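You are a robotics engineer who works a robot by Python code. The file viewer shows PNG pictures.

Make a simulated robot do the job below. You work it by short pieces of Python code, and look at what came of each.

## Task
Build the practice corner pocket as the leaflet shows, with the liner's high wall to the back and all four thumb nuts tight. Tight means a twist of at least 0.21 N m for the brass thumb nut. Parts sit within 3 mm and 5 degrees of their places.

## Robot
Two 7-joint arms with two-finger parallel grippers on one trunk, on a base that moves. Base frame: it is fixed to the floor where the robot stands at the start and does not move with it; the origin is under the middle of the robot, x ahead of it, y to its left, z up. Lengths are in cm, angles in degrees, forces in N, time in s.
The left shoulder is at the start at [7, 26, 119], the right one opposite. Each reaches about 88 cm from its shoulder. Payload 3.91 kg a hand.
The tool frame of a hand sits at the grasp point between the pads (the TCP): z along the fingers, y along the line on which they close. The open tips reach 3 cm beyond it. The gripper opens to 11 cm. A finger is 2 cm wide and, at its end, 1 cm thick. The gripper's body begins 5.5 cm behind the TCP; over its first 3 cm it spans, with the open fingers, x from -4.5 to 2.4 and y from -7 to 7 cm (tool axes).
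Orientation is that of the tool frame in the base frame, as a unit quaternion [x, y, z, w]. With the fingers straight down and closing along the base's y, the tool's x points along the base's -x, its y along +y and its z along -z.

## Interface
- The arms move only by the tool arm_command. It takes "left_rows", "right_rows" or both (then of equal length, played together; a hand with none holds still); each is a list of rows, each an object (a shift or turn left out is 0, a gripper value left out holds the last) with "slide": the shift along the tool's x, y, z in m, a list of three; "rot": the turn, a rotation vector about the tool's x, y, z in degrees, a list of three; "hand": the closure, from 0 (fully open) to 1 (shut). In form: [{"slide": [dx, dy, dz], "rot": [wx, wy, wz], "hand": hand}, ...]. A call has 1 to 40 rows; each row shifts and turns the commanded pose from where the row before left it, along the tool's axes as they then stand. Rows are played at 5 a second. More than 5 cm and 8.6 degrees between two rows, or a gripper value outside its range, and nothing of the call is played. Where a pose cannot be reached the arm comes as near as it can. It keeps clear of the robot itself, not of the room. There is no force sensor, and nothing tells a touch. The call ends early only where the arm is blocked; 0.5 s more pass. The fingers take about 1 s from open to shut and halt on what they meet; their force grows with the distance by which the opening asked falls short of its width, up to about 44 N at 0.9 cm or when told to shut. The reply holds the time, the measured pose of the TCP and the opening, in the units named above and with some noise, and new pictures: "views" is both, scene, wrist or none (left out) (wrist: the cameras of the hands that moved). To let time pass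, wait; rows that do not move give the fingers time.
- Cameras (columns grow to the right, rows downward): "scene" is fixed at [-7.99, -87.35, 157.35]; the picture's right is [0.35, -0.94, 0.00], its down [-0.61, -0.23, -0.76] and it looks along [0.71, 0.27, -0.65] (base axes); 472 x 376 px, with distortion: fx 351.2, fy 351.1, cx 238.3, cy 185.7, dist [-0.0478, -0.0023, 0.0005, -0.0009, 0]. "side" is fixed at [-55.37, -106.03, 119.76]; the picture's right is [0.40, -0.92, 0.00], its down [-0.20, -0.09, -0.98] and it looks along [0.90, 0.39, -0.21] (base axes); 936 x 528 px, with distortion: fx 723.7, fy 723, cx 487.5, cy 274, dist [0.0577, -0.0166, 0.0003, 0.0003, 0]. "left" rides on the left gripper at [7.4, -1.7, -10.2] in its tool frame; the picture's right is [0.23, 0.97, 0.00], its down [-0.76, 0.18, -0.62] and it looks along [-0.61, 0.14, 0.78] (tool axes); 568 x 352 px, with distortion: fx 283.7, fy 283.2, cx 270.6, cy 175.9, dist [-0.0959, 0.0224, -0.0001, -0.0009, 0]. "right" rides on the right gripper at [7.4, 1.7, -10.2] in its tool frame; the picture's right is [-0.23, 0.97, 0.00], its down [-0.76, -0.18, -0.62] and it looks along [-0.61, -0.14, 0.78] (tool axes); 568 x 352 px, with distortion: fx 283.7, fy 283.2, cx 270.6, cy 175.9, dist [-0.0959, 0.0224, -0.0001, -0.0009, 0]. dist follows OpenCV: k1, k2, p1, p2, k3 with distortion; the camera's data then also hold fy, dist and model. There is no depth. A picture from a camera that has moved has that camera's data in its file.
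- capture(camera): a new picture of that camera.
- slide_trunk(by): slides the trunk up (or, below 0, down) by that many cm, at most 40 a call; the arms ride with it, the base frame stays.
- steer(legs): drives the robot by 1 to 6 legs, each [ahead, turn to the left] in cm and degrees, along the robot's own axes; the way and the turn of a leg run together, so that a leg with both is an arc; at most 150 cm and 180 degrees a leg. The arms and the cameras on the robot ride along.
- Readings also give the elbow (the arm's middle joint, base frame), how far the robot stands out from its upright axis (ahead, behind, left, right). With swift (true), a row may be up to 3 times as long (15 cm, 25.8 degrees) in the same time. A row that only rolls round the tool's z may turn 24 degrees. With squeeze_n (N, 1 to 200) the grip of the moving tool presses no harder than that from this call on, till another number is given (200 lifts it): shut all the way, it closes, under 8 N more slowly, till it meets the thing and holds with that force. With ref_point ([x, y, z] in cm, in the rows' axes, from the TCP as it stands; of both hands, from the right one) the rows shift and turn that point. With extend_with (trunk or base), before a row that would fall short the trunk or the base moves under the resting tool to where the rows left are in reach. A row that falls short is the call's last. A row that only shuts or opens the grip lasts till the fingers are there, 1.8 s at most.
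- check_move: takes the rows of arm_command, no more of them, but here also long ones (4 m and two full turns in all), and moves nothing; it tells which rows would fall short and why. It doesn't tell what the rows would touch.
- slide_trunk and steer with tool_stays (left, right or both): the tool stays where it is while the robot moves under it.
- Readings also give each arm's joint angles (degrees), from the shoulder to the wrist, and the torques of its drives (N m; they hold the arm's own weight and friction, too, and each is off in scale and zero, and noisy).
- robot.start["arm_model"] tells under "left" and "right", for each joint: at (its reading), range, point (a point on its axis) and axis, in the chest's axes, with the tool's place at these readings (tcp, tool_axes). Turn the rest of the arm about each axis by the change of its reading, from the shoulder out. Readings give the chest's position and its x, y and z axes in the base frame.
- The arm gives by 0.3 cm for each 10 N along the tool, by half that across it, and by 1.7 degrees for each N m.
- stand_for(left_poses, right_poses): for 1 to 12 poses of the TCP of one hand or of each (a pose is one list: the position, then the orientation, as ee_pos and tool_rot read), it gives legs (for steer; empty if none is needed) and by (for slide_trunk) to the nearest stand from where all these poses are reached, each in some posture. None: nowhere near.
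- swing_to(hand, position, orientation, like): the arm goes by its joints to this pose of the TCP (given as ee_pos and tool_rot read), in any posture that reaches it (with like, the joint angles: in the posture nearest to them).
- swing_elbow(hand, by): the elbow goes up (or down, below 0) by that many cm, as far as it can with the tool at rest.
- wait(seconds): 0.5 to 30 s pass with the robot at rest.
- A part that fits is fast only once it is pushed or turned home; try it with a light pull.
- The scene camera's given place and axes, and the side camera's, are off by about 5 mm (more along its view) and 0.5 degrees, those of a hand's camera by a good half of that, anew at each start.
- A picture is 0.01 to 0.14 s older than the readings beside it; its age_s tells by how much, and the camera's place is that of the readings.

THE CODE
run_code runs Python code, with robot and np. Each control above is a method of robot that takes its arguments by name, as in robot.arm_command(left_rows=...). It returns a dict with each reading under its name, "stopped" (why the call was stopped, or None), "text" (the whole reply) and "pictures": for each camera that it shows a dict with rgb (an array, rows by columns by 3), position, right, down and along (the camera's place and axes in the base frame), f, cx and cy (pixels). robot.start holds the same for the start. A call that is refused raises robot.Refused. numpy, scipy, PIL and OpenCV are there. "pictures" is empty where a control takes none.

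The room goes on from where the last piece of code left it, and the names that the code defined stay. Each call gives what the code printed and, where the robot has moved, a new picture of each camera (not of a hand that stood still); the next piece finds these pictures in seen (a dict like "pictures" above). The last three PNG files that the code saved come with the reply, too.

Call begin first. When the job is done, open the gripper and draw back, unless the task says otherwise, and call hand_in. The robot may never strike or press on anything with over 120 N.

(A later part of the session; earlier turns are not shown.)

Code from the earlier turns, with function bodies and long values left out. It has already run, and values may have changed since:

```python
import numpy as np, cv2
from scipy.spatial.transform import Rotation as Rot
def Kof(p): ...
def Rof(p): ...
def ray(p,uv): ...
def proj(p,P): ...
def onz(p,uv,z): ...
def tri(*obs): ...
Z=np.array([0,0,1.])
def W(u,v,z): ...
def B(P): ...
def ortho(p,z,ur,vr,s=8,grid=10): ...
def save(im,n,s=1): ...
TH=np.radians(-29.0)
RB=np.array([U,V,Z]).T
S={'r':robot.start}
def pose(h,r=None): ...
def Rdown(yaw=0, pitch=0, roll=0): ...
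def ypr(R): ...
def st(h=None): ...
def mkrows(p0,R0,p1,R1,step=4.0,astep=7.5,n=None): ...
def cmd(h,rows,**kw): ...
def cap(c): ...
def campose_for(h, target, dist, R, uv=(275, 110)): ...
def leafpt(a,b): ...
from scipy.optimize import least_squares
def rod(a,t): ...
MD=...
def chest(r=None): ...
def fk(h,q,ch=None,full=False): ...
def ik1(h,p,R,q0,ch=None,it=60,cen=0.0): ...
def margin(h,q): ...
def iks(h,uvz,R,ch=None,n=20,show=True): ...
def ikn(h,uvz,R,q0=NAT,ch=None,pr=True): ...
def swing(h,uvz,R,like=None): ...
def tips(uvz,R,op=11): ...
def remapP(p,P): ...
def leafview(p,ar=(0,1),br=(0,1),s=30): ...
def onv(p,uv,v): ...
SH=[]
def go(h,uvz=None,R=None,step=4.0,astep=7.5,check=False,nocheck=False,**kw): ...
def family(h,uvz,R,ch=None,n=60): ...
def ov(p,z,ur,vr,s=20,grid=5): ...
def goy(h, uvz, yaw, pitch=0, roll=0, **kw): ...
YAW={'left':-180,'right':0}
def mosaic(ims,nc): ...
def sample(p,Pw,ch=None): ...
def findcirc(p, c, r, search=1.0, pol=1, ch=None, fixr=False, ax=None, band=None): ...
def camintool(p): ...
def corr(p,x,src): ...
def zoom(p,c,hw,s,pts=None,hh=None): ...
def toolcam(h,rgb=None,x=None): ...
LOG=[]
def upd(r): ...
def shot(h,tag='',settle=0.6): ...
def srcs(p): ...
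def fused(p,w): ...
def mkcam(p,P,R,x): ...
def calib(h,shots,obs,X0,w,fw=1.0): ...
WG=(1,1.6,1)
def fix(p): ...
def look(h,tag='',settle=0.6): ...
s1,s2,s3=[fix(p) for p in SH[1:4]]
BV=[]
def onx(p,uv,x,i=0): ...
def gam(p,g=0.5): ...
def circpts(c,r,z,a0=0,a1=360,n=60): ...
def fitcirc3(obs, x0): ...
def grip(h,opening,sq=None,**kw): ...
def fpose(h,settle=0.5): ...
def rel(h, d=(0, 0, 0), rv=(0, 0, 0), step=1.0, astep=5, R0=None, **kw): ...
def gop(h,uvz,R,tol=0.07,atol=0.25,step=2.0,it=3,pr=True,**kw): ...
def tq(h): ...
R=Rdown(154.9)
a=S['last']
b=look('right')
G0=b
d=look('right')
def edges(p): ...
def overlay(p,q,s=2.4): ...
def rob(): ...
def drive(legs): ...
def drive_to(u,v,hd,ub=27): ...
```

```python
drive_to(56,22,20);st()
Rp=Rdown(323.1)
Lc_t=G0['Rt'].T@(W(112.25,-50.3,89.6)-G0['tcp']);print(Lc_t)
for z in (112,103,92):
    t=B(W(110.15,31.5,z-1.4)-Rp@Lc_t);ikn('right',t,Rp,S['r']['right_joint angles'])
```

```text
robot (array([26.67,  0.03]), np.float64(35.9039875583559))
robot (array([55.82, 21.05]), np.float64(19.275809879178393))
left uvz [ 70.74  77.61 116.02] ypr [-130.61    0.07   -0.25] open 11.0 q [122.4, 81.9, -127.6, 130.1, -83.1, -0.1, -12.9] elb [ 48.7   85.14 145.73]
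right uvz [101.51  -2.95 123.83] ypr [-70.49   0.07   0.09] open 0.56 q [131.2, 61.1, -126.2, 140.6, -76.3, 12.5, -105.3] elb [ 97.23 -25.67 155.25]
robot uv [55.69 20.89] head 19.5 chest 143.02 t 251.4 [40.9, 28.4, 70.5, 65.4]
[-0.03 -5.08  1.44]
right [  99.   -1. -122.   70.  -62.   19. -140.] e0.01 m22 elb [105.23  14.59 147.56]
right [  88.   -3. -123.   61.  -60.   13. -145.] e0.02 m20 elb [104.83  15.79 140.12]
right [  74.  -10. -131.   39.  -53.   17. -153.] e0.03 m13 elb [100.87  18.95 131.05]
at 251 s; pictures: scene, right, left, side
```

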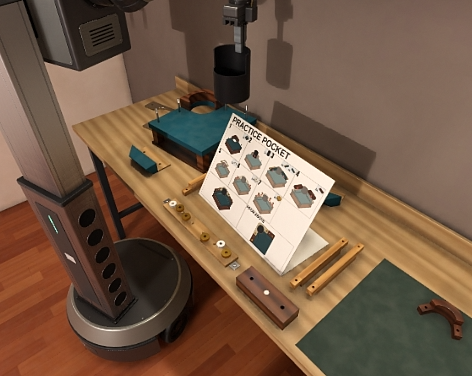

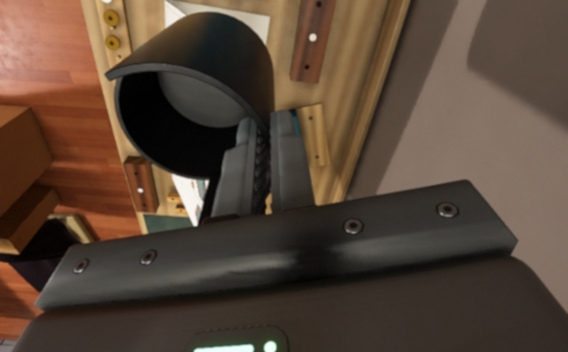

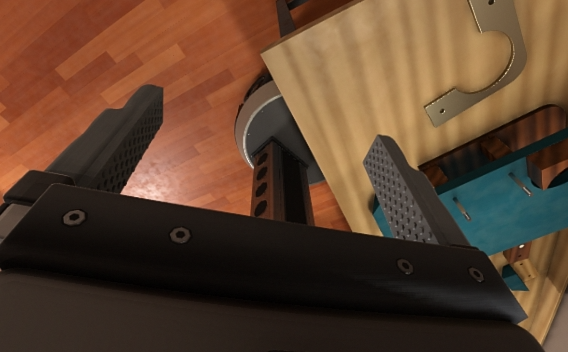

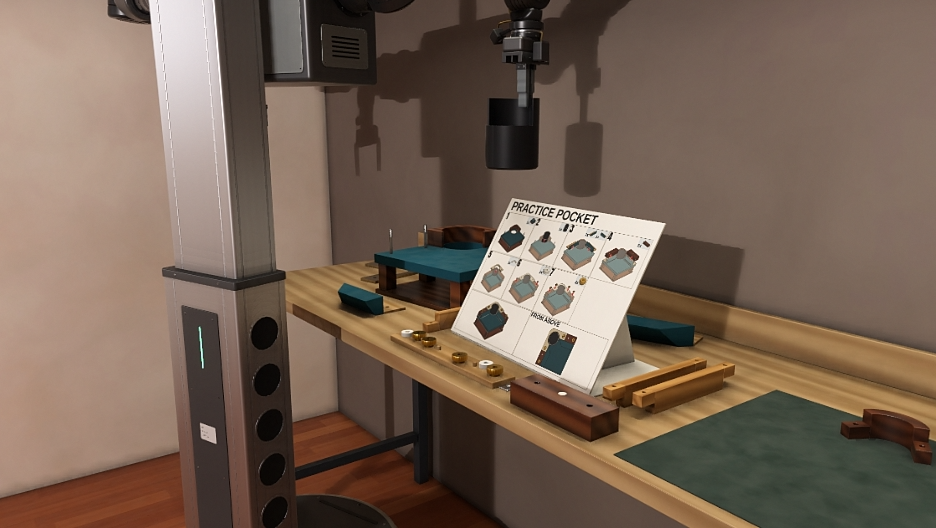

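```python
BA=8.12
STUD={'L1':np.array([89.75,33.0]),'L2':np.array([100.48,34.54]),'B2':np.array([115.76,23.08]),'B1':np.array([117.29,12.33])}
HC=np.array([110.16,31.52])
print(B(tri((BV[4],(632/1.25,(588-550)/1.25)),(BV[5],((1191-710)/1.25,(607-550)/1.25)),(BV[1],((970-710)/1.25,158/1.25)),(s1,(825/2.4,306/2.4)))[0]))
def draw(p,curves,s=3,g=0.7,crop=None):
    im=cv2.resize(gam(p,g)['rgb'],None,fx=s,fy=s,interpolation=cv2.INTER_CUBIC)
    cols=[(255,0,0),(0,255,0),(255,255,0),(0,255,255),(255,0,255)]
    for k,c in enumerate(curves):
        c=np.atleast_2d(c);ok=((c-p['position'])@p['along'])>1
        for u in proj(p,c)[ok]:
            if abs(u).max()<2000: cv2.circle(im,(int((u[0]+.5)*s*16),int((u[1]+.5)*s*16)),20,cols[k%5],-1,cv2.LINE_AA,4)
    if crop: im=im[int(crop[1]*s):int(crop[3]*s),int(crop[0]*s):int(crop[2]*s)]
    return im
save(draw(BV[5],[circpts(HC,5.5,86.2),circpts(HC,5.5,90.1),circpts(HC,5.5,84.2)],5,0.6,(180,20,420,210)),'a.png')
goy('right',(106,22,118),315,step=3,astep=6)
t=B(W(*HC,108)-Rp@Lc_t);goy('right',t,323.1,step=2.5)
t=B(W(*HC,104.6)-Rp@Lc_t);P,R=gop('right',t,Rp)
def linerpts(P,R):
    return [ (circpts((112.25,-50.3),5.35,z)-G0['tcp'])@G0['Rt']@R.T+P for z in (76.1,89.6)]
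a=S['last'];save(draw(a,[circpts(HC,5.5,86.2),circpts(HC,5.5,90.1)]+linerpts(P,R),4,0.6,(60,0,380,230)),'b.png');print(tq('right'))
```

```text
[103.27  37.94  89.79]
gop right [113.22  35.56 106.06] [-37.11   0.03  -0.08] err [-0.03  0.05 -0.03] 3
[23.32  0.48  4.95 -3.02 -0.07 -0.01  0.01]
at 260 s; pictures: scene, right, side, a.png, b.png
```

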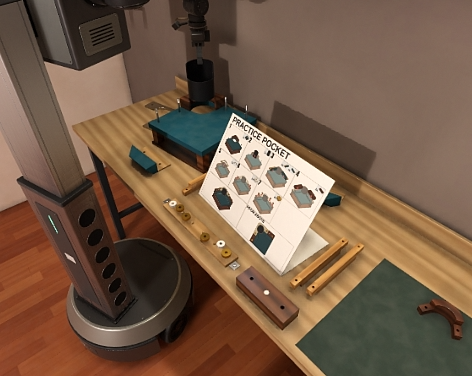

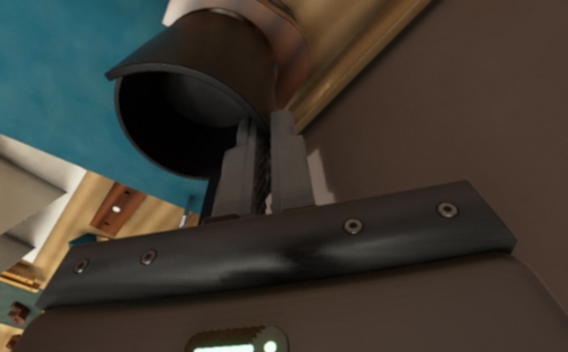

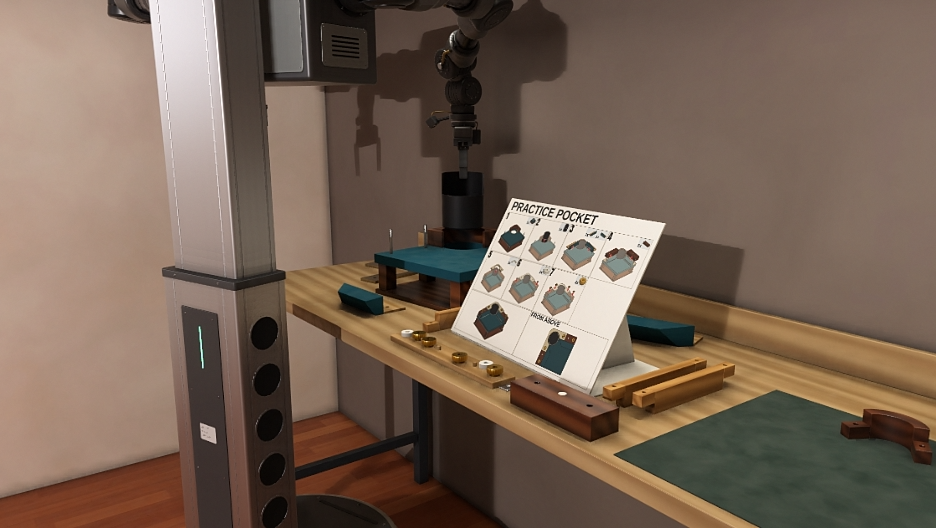

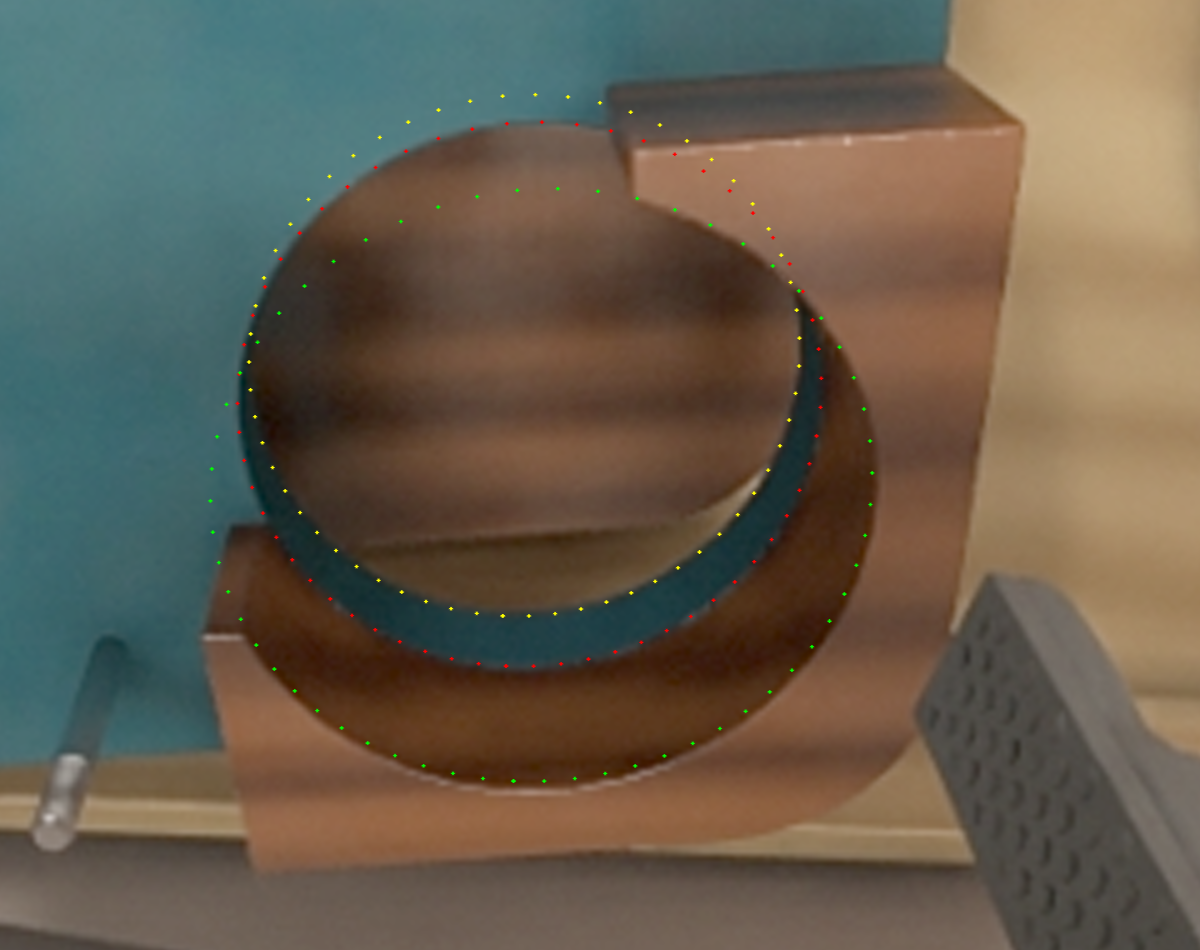

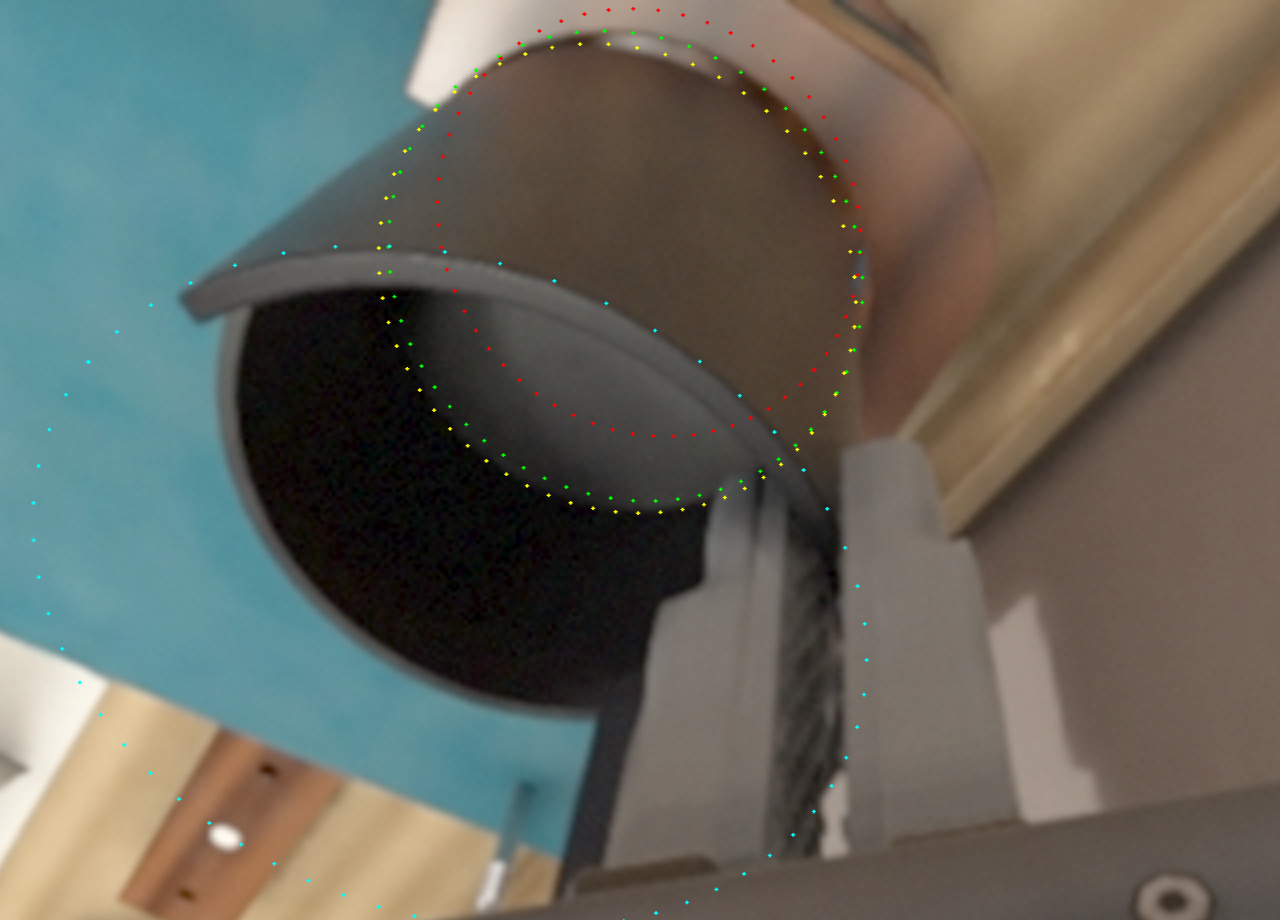

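```python
def jac(h,r=None):
    r=r or S['r'];P,Rm,pts,axs=fk(h,r[h+'_joint angles'],chest(r),True)
    return np.r_[np.cross(axs,(P-pts)/100).T,axs.T]
def force(h,t0,t1=None):
    t1=tq(h) if t1 is None else t1;J=jac(h)
    F=np.linalg.lstsq(J[:3,:4].T,-(t1-t0)[:4],rcond=None)[0];return B(F)
def down(h,xy,R,zs,lim=0.22,**kw):
    out=[];t0=None
    for z in zs:
        P,Rm=S['fp'] if 'fp' in S and S.get('fpt')==S['r']['t'] else fpose(h)
        tgt=W(*xy,z);e=tgt-P
        # damp the lateral and angular correction
        e[:2]*=0.6;rv=Rot.from_matrix(R@Rm.T).as_rotvec()*0.5
        r=cmd(h,mkrows(P,Rm,P+e,Rot.from_rotvec(rv).as_matrix()@Rm,kw.get('step',0.5),5))
        P,Rm=fpose(h);S['fp']=(P,Rm);S['fpt']=S['r']['t'];t0=tq(h) if t0 is None else t0
        print('z %.2f'%z,B(P)-[*xy,z],ypr(Rm),'F',force(h,t0).round(1),'op',S['r'][h+'_opening']);out.append(S['last'])
        if r['stopped'] or P[2]-z>lim: print('CONTACT?');break
    return out
xy=t[:2]
o=down('right',xy,Rp,[105.4,104.7,103.5,101.6,100.7,99,96.5,94.5,93.4])
save(overlay(G0,o[-1],4)[:880,300:1400],'a.png')
```

```text
z 105.40 [-0.09  0.13  0.15] [-36.6    0.04   0.05] F [0. 0. 0.] op 0.56
z 104.70 [ 0.13 -0.05  0.15] [-36.77  -0.02  -0.12] F [ 1.7 -1.2  4.8] op 0.56
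z 103.50 [-0.05 -0.06 -0.22] [-36.66   0.39   0.11] F [ 2.3 -1.5  1.6] op 0.56
z 101.60 [ 0.03 -0.04  0.06] [-36.7    0.25  -0.02] F [ 0.3 -3.7  2.5] op 0.56
z 100.70 [ 0.12  0.07 -0.08] [-36.86   0.26  -0.17] F [ 1.7 -3.2  2.8] op 0.56
z 99.00 [ 0.06 -0.    0.17] [-36.73   0.4    0.03] F [ 4.5 -1.9  1.3] op 0.56
z 96.50 [ 0.06 -0.    0.25] [-36.76   0.01   0.1 ] F [ 3.  -5.2  7.2] op 0.56
CONTACT?
at 271 s; pictures: scene, right, side, a.png
```

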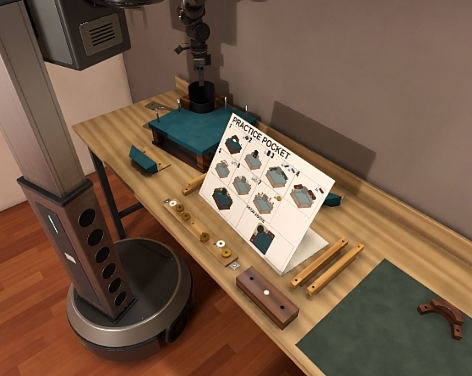

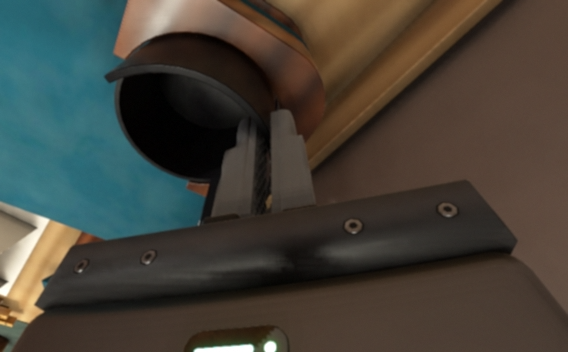

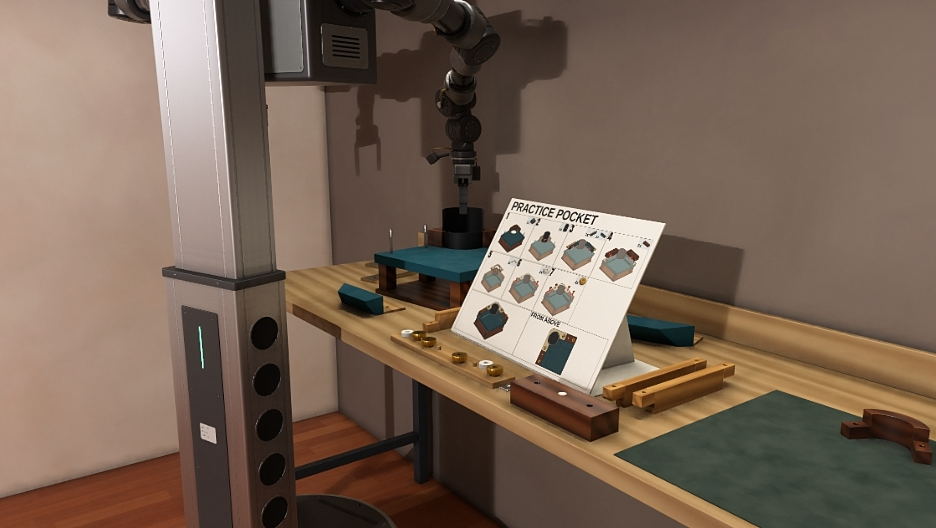

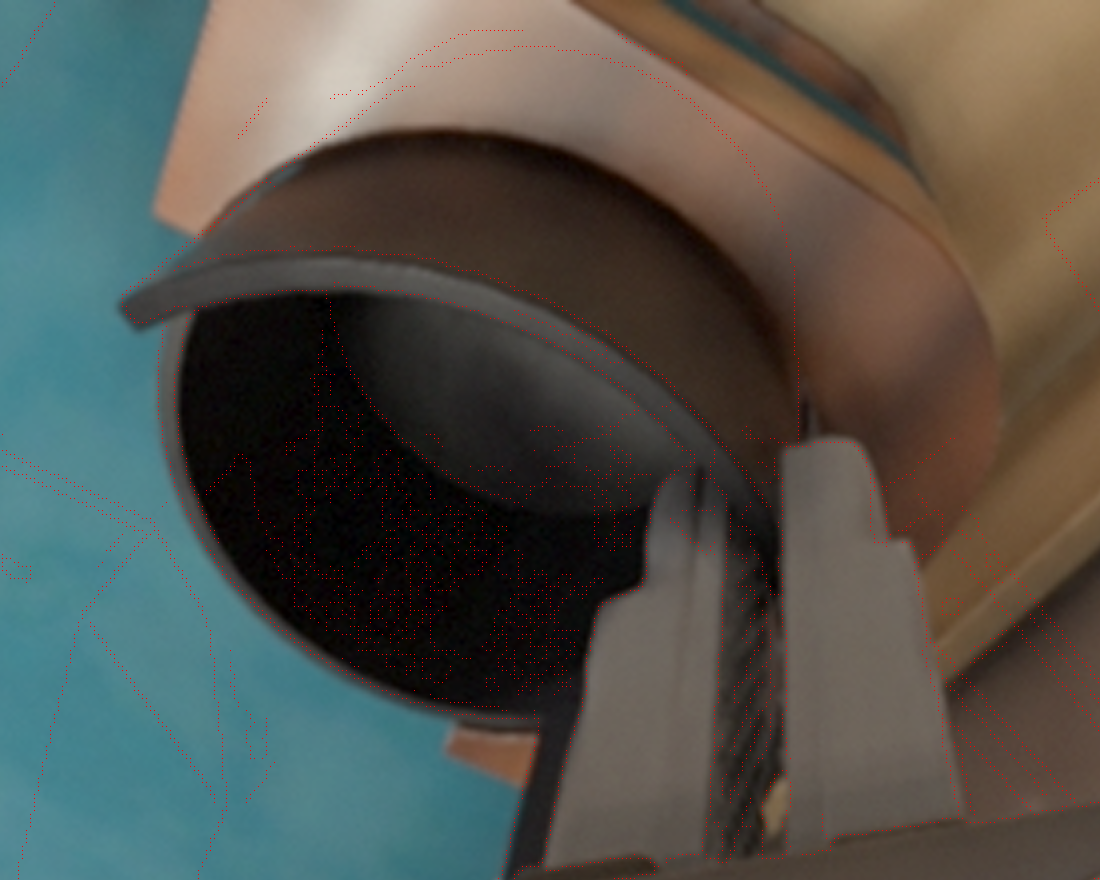

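```python
o=down('right',xy,Rp,[95.6,94.5,93.9,93.4],lim=0.3)
save(overlay(G0,o[-1],4)[:880,300:1400],'a.png')
```

```text
z 95.60 [0.07 0.07 1.11] [-36.62  -0.3   -0.15] F [0. 0. 0.] op 0.57
CONTACT?
at 273 s; pictures: scene, side, a.png
```

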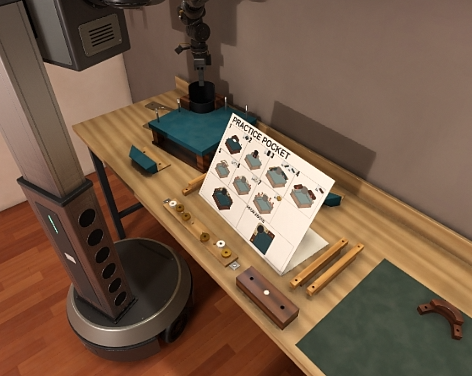

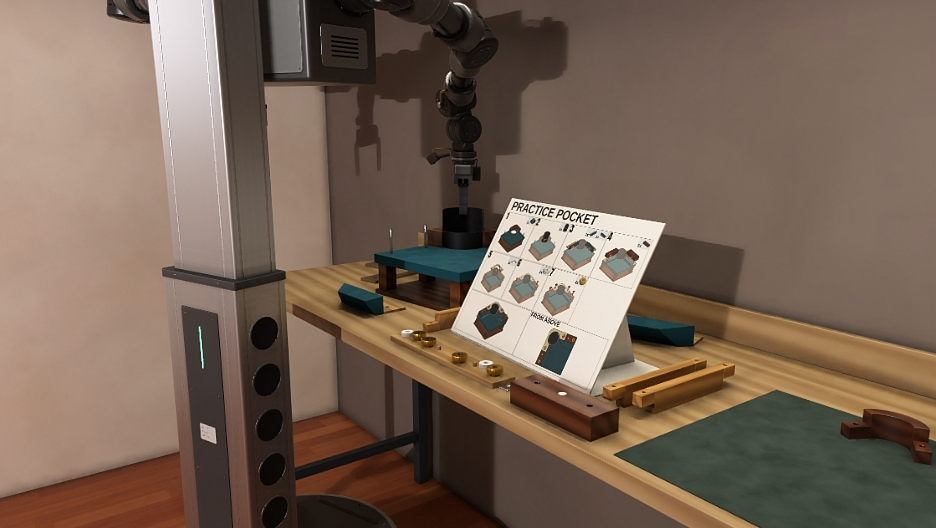

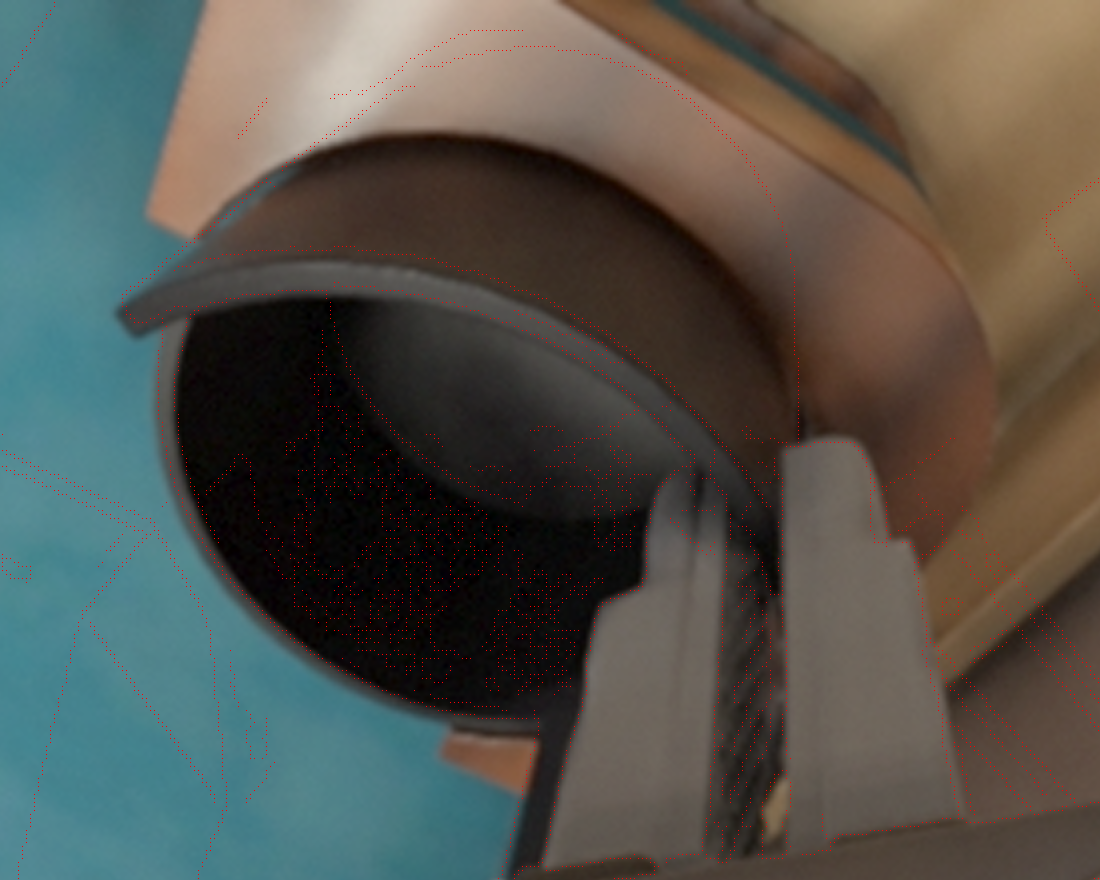

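```python
print(S['r']['right_joint angles'],tq('right'))
rel('right',(0,0,1.7),step=0.6);P,R=fpose('right');print(B(P),ypr(R),tq('right'))
sd=cap('side');sc=cap('scene')
save(zoom(gam(sd,0.6),(445,265),75,8,hh=65),'a.png')
save(mosaic([ortho(gam(p,0.5),77.2,(102,120),(22,40),35,2) for p in (BV[4],BV[5],s2,BV[1])],2),'b.png')
```

```text
[81.4, -7.9, -130.8, 49.9, -52.8, 17.4, -147.4] [ 6.56 -4.86  2.8   2.94  0.86  1.41  0.36]
[113.06  35.63  96.87] [-36.74   0.39   0.49] [21.63 -4.69  6.94 -0.62  0.83  1.59  0.28]
at 274 s; pictures: scene, side, a.png, b.png
```

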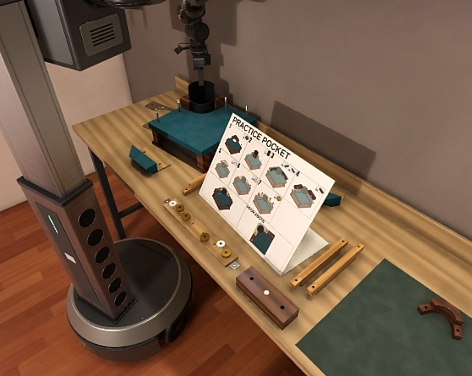

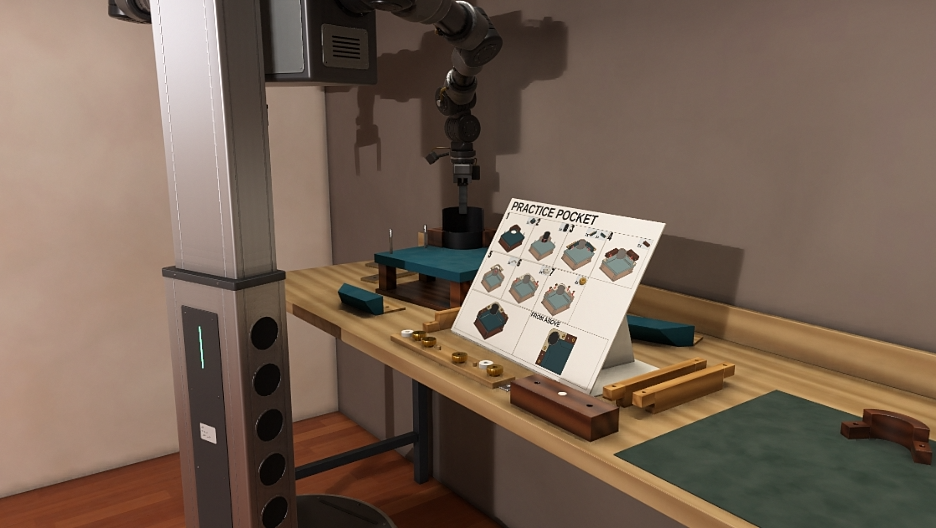

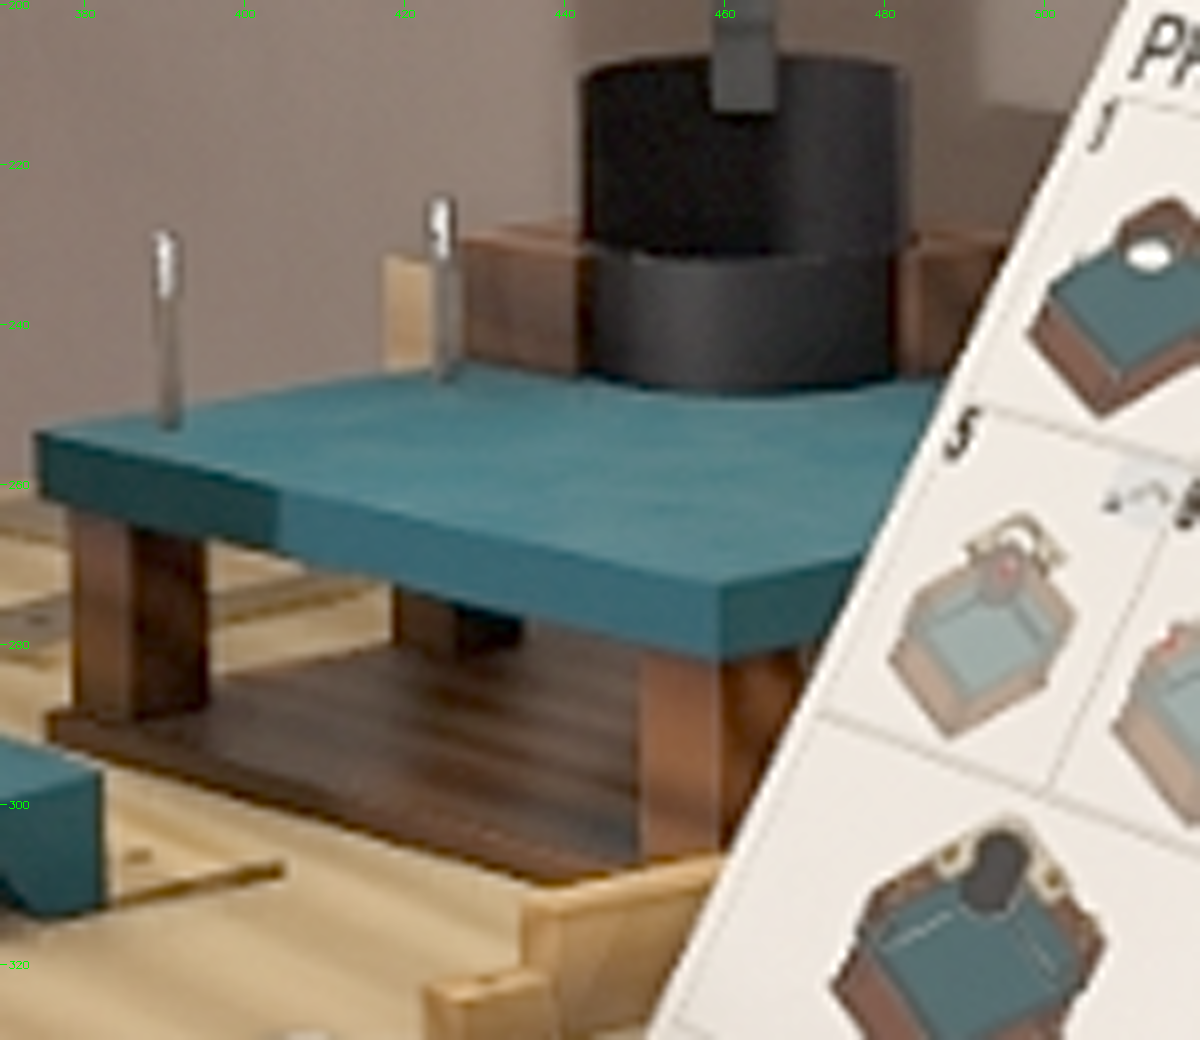

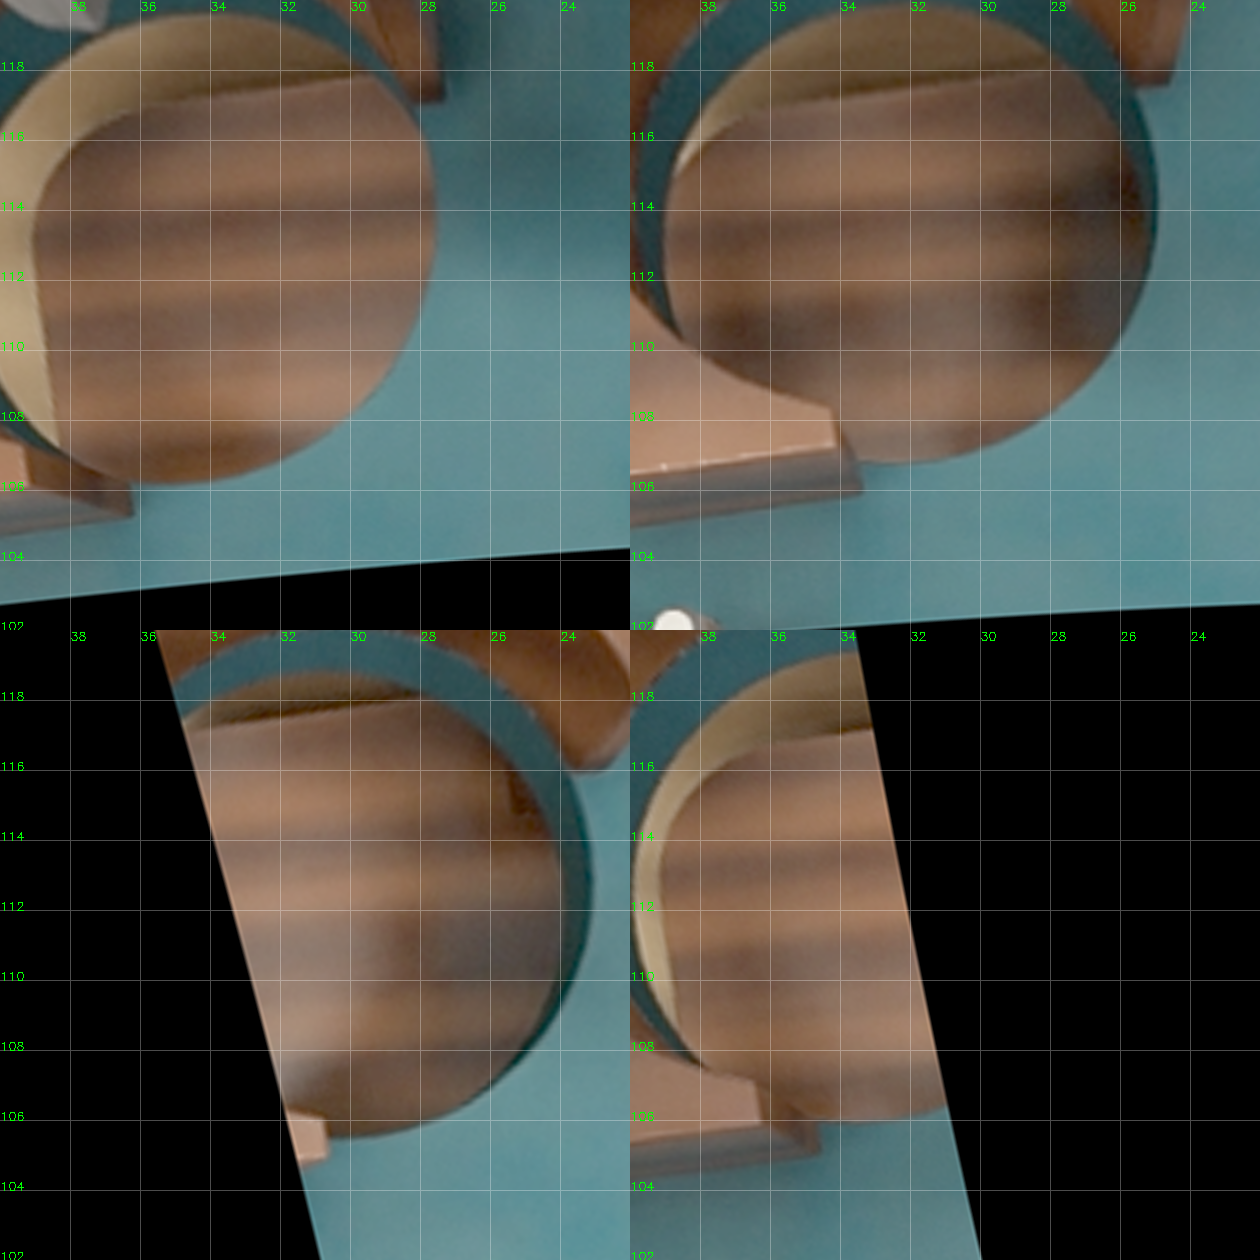

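```python
def greg(h,q,ch):
    # regressors: per link first moment (3) in link frame about its joint point; plus link masses
    m=MD[h];c,Rc=ch;R=Rc.copy();t=c.astype(float).copy();Rs=[];pts=[];axs=[]
    for i in range(7):
        pts.append((R@m['pt'][i]+t)/100);axs.append(R@m['ax'][i])
        Ri=rod(m['ax'][i],np.radians(q[i]-m['at'][i]));t=t+R@(m['pt'][i]-Ri@m['pt'][i]);R=R@Ri;Rs.append(R)
    Y=np.zeros((7,28))
    for i in range(7):
        gz=np.cross(Z,axs[i])*9.81
        for j in range(i,7):
            Y[i,4*j:4*j+3]=gz@Rs[j]*0.1;Y[i,4*j+3]=gz@(pts[j]-pts[i])
    return Y
GM={}
def fitgrav(h,logs):
    Ys=np.array([greg(h,r[h+'_joint angles'],chest(r)) for r in logs]);T=np.array([r[h+'_joint torques'] for r in logs])
    sg=np.array([.6,.6,.4,.4,.08,.08,.04])
    def res(x): return np.r_[(((Ys@x[:28])*(1+x[28:35])+x[35:42]-T)/sg).ravel(),x[:28]/3,x[28:35]/0.05,x[35:]/0.5]
    so=least_squares(res,np.zeros(42),loss='soft_l1');GM[h]=so.x
    e=so.fun[:T.size].reshape(-1,7)*sg;print(h,len(logs),'res',e.std(0),np.median(np.abs(e),0),'scale',so.x[28:35],'off',so.x[35:])
def tres(h,r=None):
    r=r or S['r'];x=GM[h];return (np.array(r[h+'_joint torques'])-x[35:])/(1+x[28:35])-greg(h,r[h+'_joint angles'],chest(r))@x[:28]
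def wrench(h,r=None,t0=0):
    sg=np.array([.6,.6,.4,.4,.08,.08,.04]);J=jac(h,r);w=np.linalg.lstsq(J.T/sg[:,None],-(tres(h,r)-t0)/sg,rcond=None)[0];return B(w[:3]),B(w[3:])
fitgrav('right',[r for r in LOG if r['t']<230]);fitgrav('left',LOG)
for r in LOG[-26:]: print(r['t'],B(r['right_ee_pos']),tres('right',r),*wrench('right',r))
```

```text
right 94 res [0.32 0.33 0.21 0.2  0.05 0.05 0.03] [0.22 0.27 0.1  0.14 0.03 0.03 0.02] scale [-0.04  0.    0.    0.02  0.01 -0.    0.  ] off [-0.07 -0.08 -0.28 -0.12 -0.02 -0.09  0.01]
left 135 res [0.33 0.32 0.18 0.14 0.04 0.04 0.02] [0.2  0.21 0.07 0.09 0.02 0.02 0.01] scale [ 0.07  0.01 -0.04 -0.02  0.   -0.    0.  ] off [-0.04  0.37  0.02 -0.82  0.3  -0.12  0.06]
256.4 [113.41  35.91 109.25] [ 0.22 -0.22 -0.   -0.1  -0.1   0.12  0.01] [-0.85 -1.23 -0.3 ] [ 0.44 -0.27  0.01]
257.4 [113.11  35.57 105.9 ] [ 0.84  0.39  0.28  0.12 -0.08 -0.    0.02] [ 1.75  2.32 -2.46] [-0.55  0.33  0.02]
257.9 [113.12  35.58 105.91] [ 0.72  0.39  0.06 -0.38 -0.05  0.04  0.02] [-1.17 -0.14 -1.07] [ 0.08 -0.26  0.02]
258.3 [113.15  35.65 106.07] [ 0.15 -0.42  0.14 -0.44 -0.13  0.04  0.06] [-2.07 -3.09  0.29] [ 0.95 -0.41  0.06]
258.8 [113.17  35.68 106.09] [ 0.45 -0.37  0.26 -0.12 -0.05  0.02 -0.01] [-0.37 -1.27 -0.81] [ 0.4  -0.08 -0.01]
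259.7 [113.24  35.54 106.03] [ 0.6   0.27  0.27 -0.32 -0.07  0.13 -0.01] [-1.05 -0.42 -1.28] [ 0.19 -0.33 -0.01]
260.2 [113.25  35.55 106.03] [ 0.35  0.11  0.04 -0.3  -0.05  0.04 -0.  ] [-1.25 -0.85 -0.36] [ 0.28 -0.27 -0.  ]
260.7 [113.25  35.54 106.03] [ 0.31 -0.05  0.27 -0.32 -0.06  0.04 -0.01] [-1.2  -1.36 -0.52] [ 0.43 -0.27 -0.01]
261.4 [113.21  35.75 105.49] [ 0.2   0.52  0.42  0.07 -0.04 -0.02  0.04] [ 1.62  2.21 -1.59] [-0.57  0.31  0.04]
261.9 [113.22  35.75 105.5 ] [ 0.51 -0.    0.12 -0.07 -0.08  0.07 -0.03] [-0.24 -0.16 -1.07] [ 0.14 -0.11 -0.03]
262.6 [113.34  35.69 104.8 ] [-1.63 -1.28 -0.1   1.11  0.22  0.25  0.07] [ 2.89 -0.3   2.34] [-0.13  0.3   0.06]
263.1 [113.3   35.57 104.83] [-2.73 -0.79  0.39  0.96  0.17  0.6   0.11] [ 1.89 -0.78  3.22] [ 0.02 -0.25  0.11]
264.1 [113.1   35.62 103.28] [-1.62 -0.88  1.18  1.33  0.39  0.75  0.18] [ 4.94  1.57 -0.32] [-0.85  0.16  0.17]
264.6 [113.09  35.61 103.27] [-0.98 -1.31  0.76  0.8   0.34  0.82  0.17] [ 1.42 -2.07  0.56] [ 0.2  -0.55  0.17]
265.8 [113.27  35.56 101.57] [-0.26 -1.41  0.9   0.84  0.25  0.46  0.16] [ 3.1  -0.81 -1.18] [-0.07  0.12  0.16]
266.3 [113.26  35.56 101.57] [-0.3  -1.57  0.99  0.14  0.37  0.57  0.14] [-0.91 -4.76  0.66] [ 0.88 -0.74  0.14]
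267.1 [113.22  35.62 100.54] [-1.14 -2.43  0.96  0.55  0.56  0.64  0.18] [-0.47 -6.26  2.55] [ 1.08 -0.73  0.18]
267.6 [113.22  35.63 100.53] [-1.17 -1.58  1.34  0.74  0.7   0.63  0.15] [ 1.89 -2.38  0.92] [-0.13 -0.28  0.15]
268.7 [113.11  35.67  99.14] [-1.55 -2.44  1.66  1.1   0.46  1.1   0.24] [ 1.88 -4.57  0.84] [ 0.69 -0.74  0.25]
269.2 [113.1   35.66  99.14] [-1.72 -1.83  1.73  1.66  0.6   1.05  0.24] [ 5.65  0.23 -0.86] [-0.76  0.02  0.23]
270.7 [113.18  35.67  96.75] [-3.73 -2.86  1.48  1.97  0.68  0.92  0.28] [ 4.86 -2.96  3.84] [-0.02  0.01  0.28]
271.2 [113.17  35.67  96.75] [-3.58 -2.78  1.45  1.77  0.77  1.16  0.25] [ 2.84 -4.32  4.51] [ 0.26 -0.61  0.25]
272.0 [113.26  35.66  96.67] [-17.28  -3.78  -0.8    5.58   0.97   1.57   0.36] [ 8.72 -3.16 27.19] [-0.43  0.14  0.36]
272.5 [113.27  35.67  96.66] [-17.13  -3.66  -0.98   5.52   0.86   1.46   0.35] [ 8.76 -2.86 26.99] [-0.39  0.24  0.35]
273.4 [113.06  35.7   96.73] [-1.27 -4.18  2.62  1.45  0.72  1.51  0.25] [ 1.84 -8.21  0.19] [ 1.34 -1.16  0.26]
273.9 [113.05  35.69  96.76] [-1.23 -3.61  2.83  1.79  0.82  1.65  0.27] [ 4.3  -4.65 -1.69] [ 0.25 -0.82  0.27]
at 274 s; pictures: none, as the robot has not moved
```

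```python
SG=np.array([.45,.45,.3,.3,.05,.05,.03])
def Fat(h,pt=(0,0,0),t0=0,r=None,mz=True):
    # force at a tool-frame point (cm), and twist about the vertical
    r=r or S['r'];P,Rm,pts,axs=fk(h,r[h+'_joint angles'],chest(r),True);X=P+Rm@np.array(pt,float)
    J=np.r_[np.cross(axs,(X-pts)/100).T,axs.T[2:3]]
    w=np.linalg.lstsq(J.T/SG[:,None],-(tres(h,r)-t0)/SG,rcond=None)[0];return np.r_[B(w[:3]),w[3]]
def Favg(h,pt=(0,0,0),t0=0,n=2):
    return np.mean([Fat(h,pt,t0,upd(robot.wait(seconds=0.5))) for i in range(n)],0)
T0=np.array([0.4,0,0.2,-0.25,-0.07,0.05,0.0])
for i in range(5):
    F=Favg('right',(0,0,7),T0);print(F,B(pose('right')[0]))
    if np.linalg.norm(F[:2])<0.6:break
    d=F[:2]/np.linalg.norm(F[:2])*min(0.1,0.04+0.02*np.linalg.norm(F[:2]));rel('right',(*d,0))
P,R=fpose('right');print(B(P),ypr(R));save(overlay(G0,S['last'],4)[:880,300:1400],'a.png')
```

```text
[ 6.2  -3.12 -1.11  0.3 ] [113.05  35.69  96.76]
[ 5.37 -3.01 -1.51  0.29] [113.06  35.69  96.77]
[ 3.22 -3.3  -0.78  0.25] [113.17  35.51  96.82]
[ 3.   -1.92  0.55  0.19] [113.19  35.48  96.81]
[ 1.12 -1.38  0.05  0.1 ] [113.21  35.57  96.83]
[113.31  35.47  96.97] [-37.24  -0.59   0.22]
at 281 s; pictures: scene, side, a.png
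```

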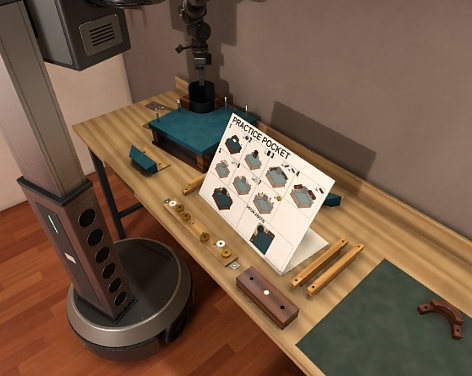

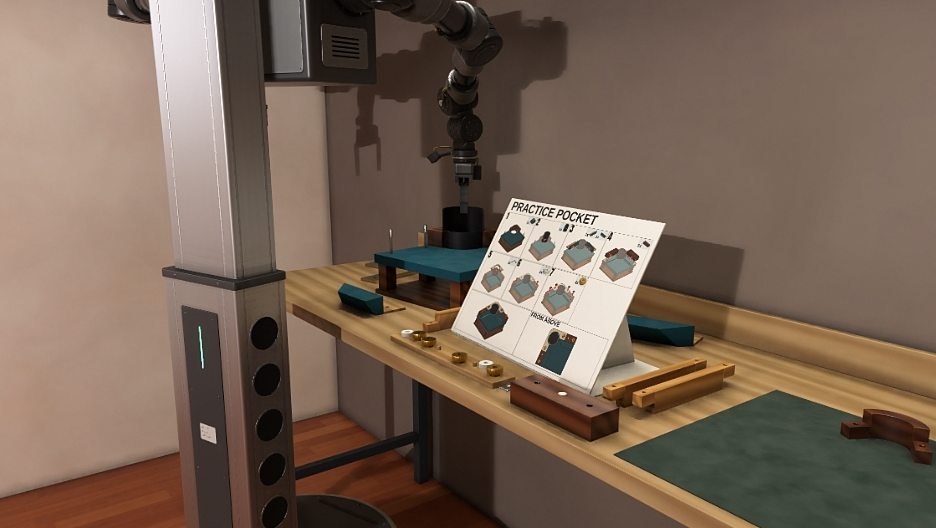

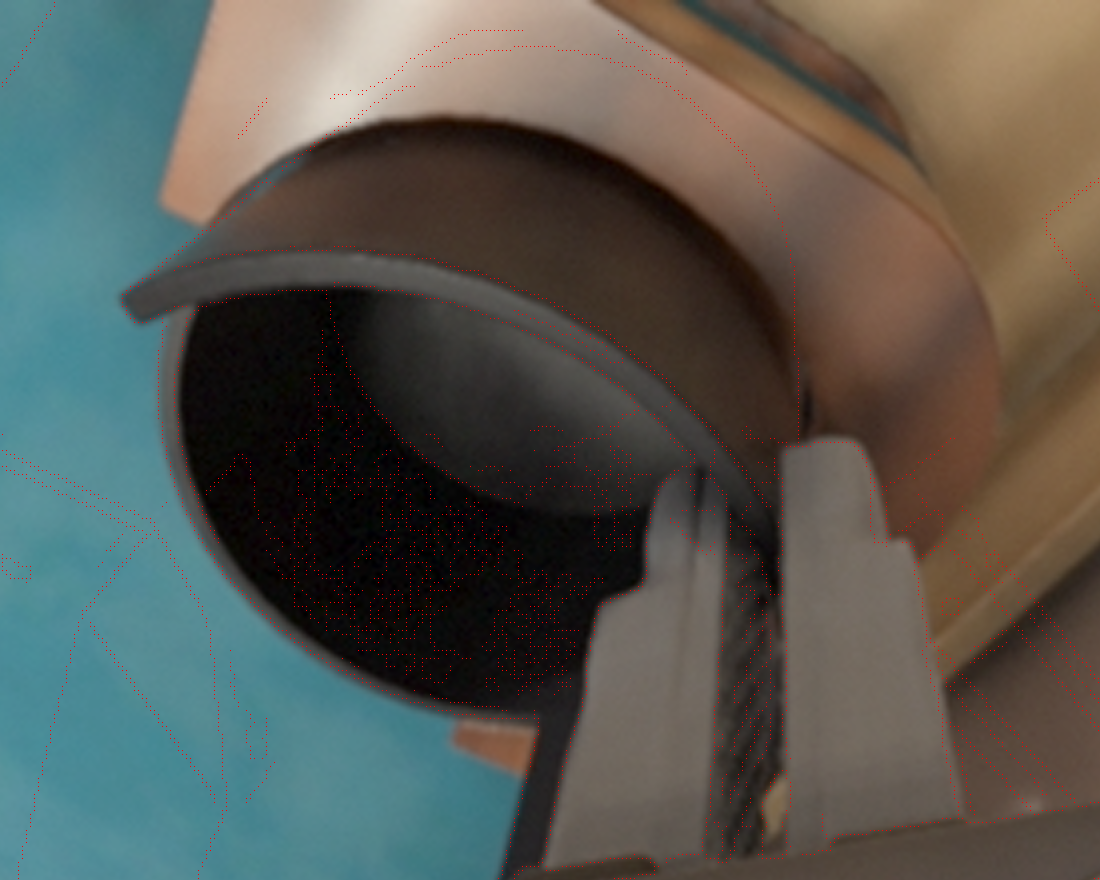

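```python
def fdown(h,zend,pt,t0,dz=0.4,gain=0.03,fmax=7,dead=0.7,nmax=40,pr=True):
    for i in range(nmax):
        F=Fat(h,pt,t0,upd(robot.wait(seconds=0.5)));P=(pose(h)[0]+fk(h,S['r'][h+'_joint angles'])[0])/2
        if pr: print(B(P),ypr(pose(h)[1]),'F',F)
        if P[2]<=zend+0.06: return 'end'
        if F[2]>fmax: return 'contact'
        n=np.linalg.norm(F[:2]);d=F[:2]/n*min(0.1,gain*n) if n>dead else np.zeros(2)
        r=rel(h,(*d,-min(dz,max(P[2]-zend,0.08)) if n<3 else 0))
        if r['stopped']: return 'stopped'
    return 'nmax'
print(fdown('right',93.35,(0,0,7),T0))
a=look('right');save(overlay(G0,a,4)[:880,300:1400],'a.png')
```

```text
[113.33  35.44  96.91] [-37.17  -0.63   0.13] F [ 0.42 -0.23  0.88  0.01]
[113.35  35.51  96.46] [-37.17  -0.63   0.13] F [ 0.44 -0.04 -0.1  -0.05]
[113.33  35.51  96.12] [-37.08  -0.35   0.32] F [ 2.33 -0.83  0.97  0.01]
[113.36  35.47  95.77] [-37.08  -0.48   0.1 ] F [ 2.34 -1.06  1.86  0.11]
[113.26  35.53  95.56] [-37.08  -0.48   0.1 ] F [ 2.2  -0.01  3.51  0.09]
[113.38  35.52  95.02] [-37.24  -0.51  -0.06] F [ 0.51 -0.35  0.71  0.06]
[113.42  35.52  94.71] [-37.17  -0.48   0.1 ] F [1.14 0.42 2.07 0.05]
[113.4   35.45  94.25] [-37.33  -0.57   0.04] F [-0.54  0.75  1.1  -0.08]
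[113.33  35.47  93.76] [-37.33  -0.41   0.  ] F [ 0.45  1.31  1.74 -0.06]
[113.29  35.46  93.38] [-37.33  -0.6    0.29] F [-0.12  0.   -0.01 -0.03]
end
at 293 s; pictures: scene, right, side, a.png
```

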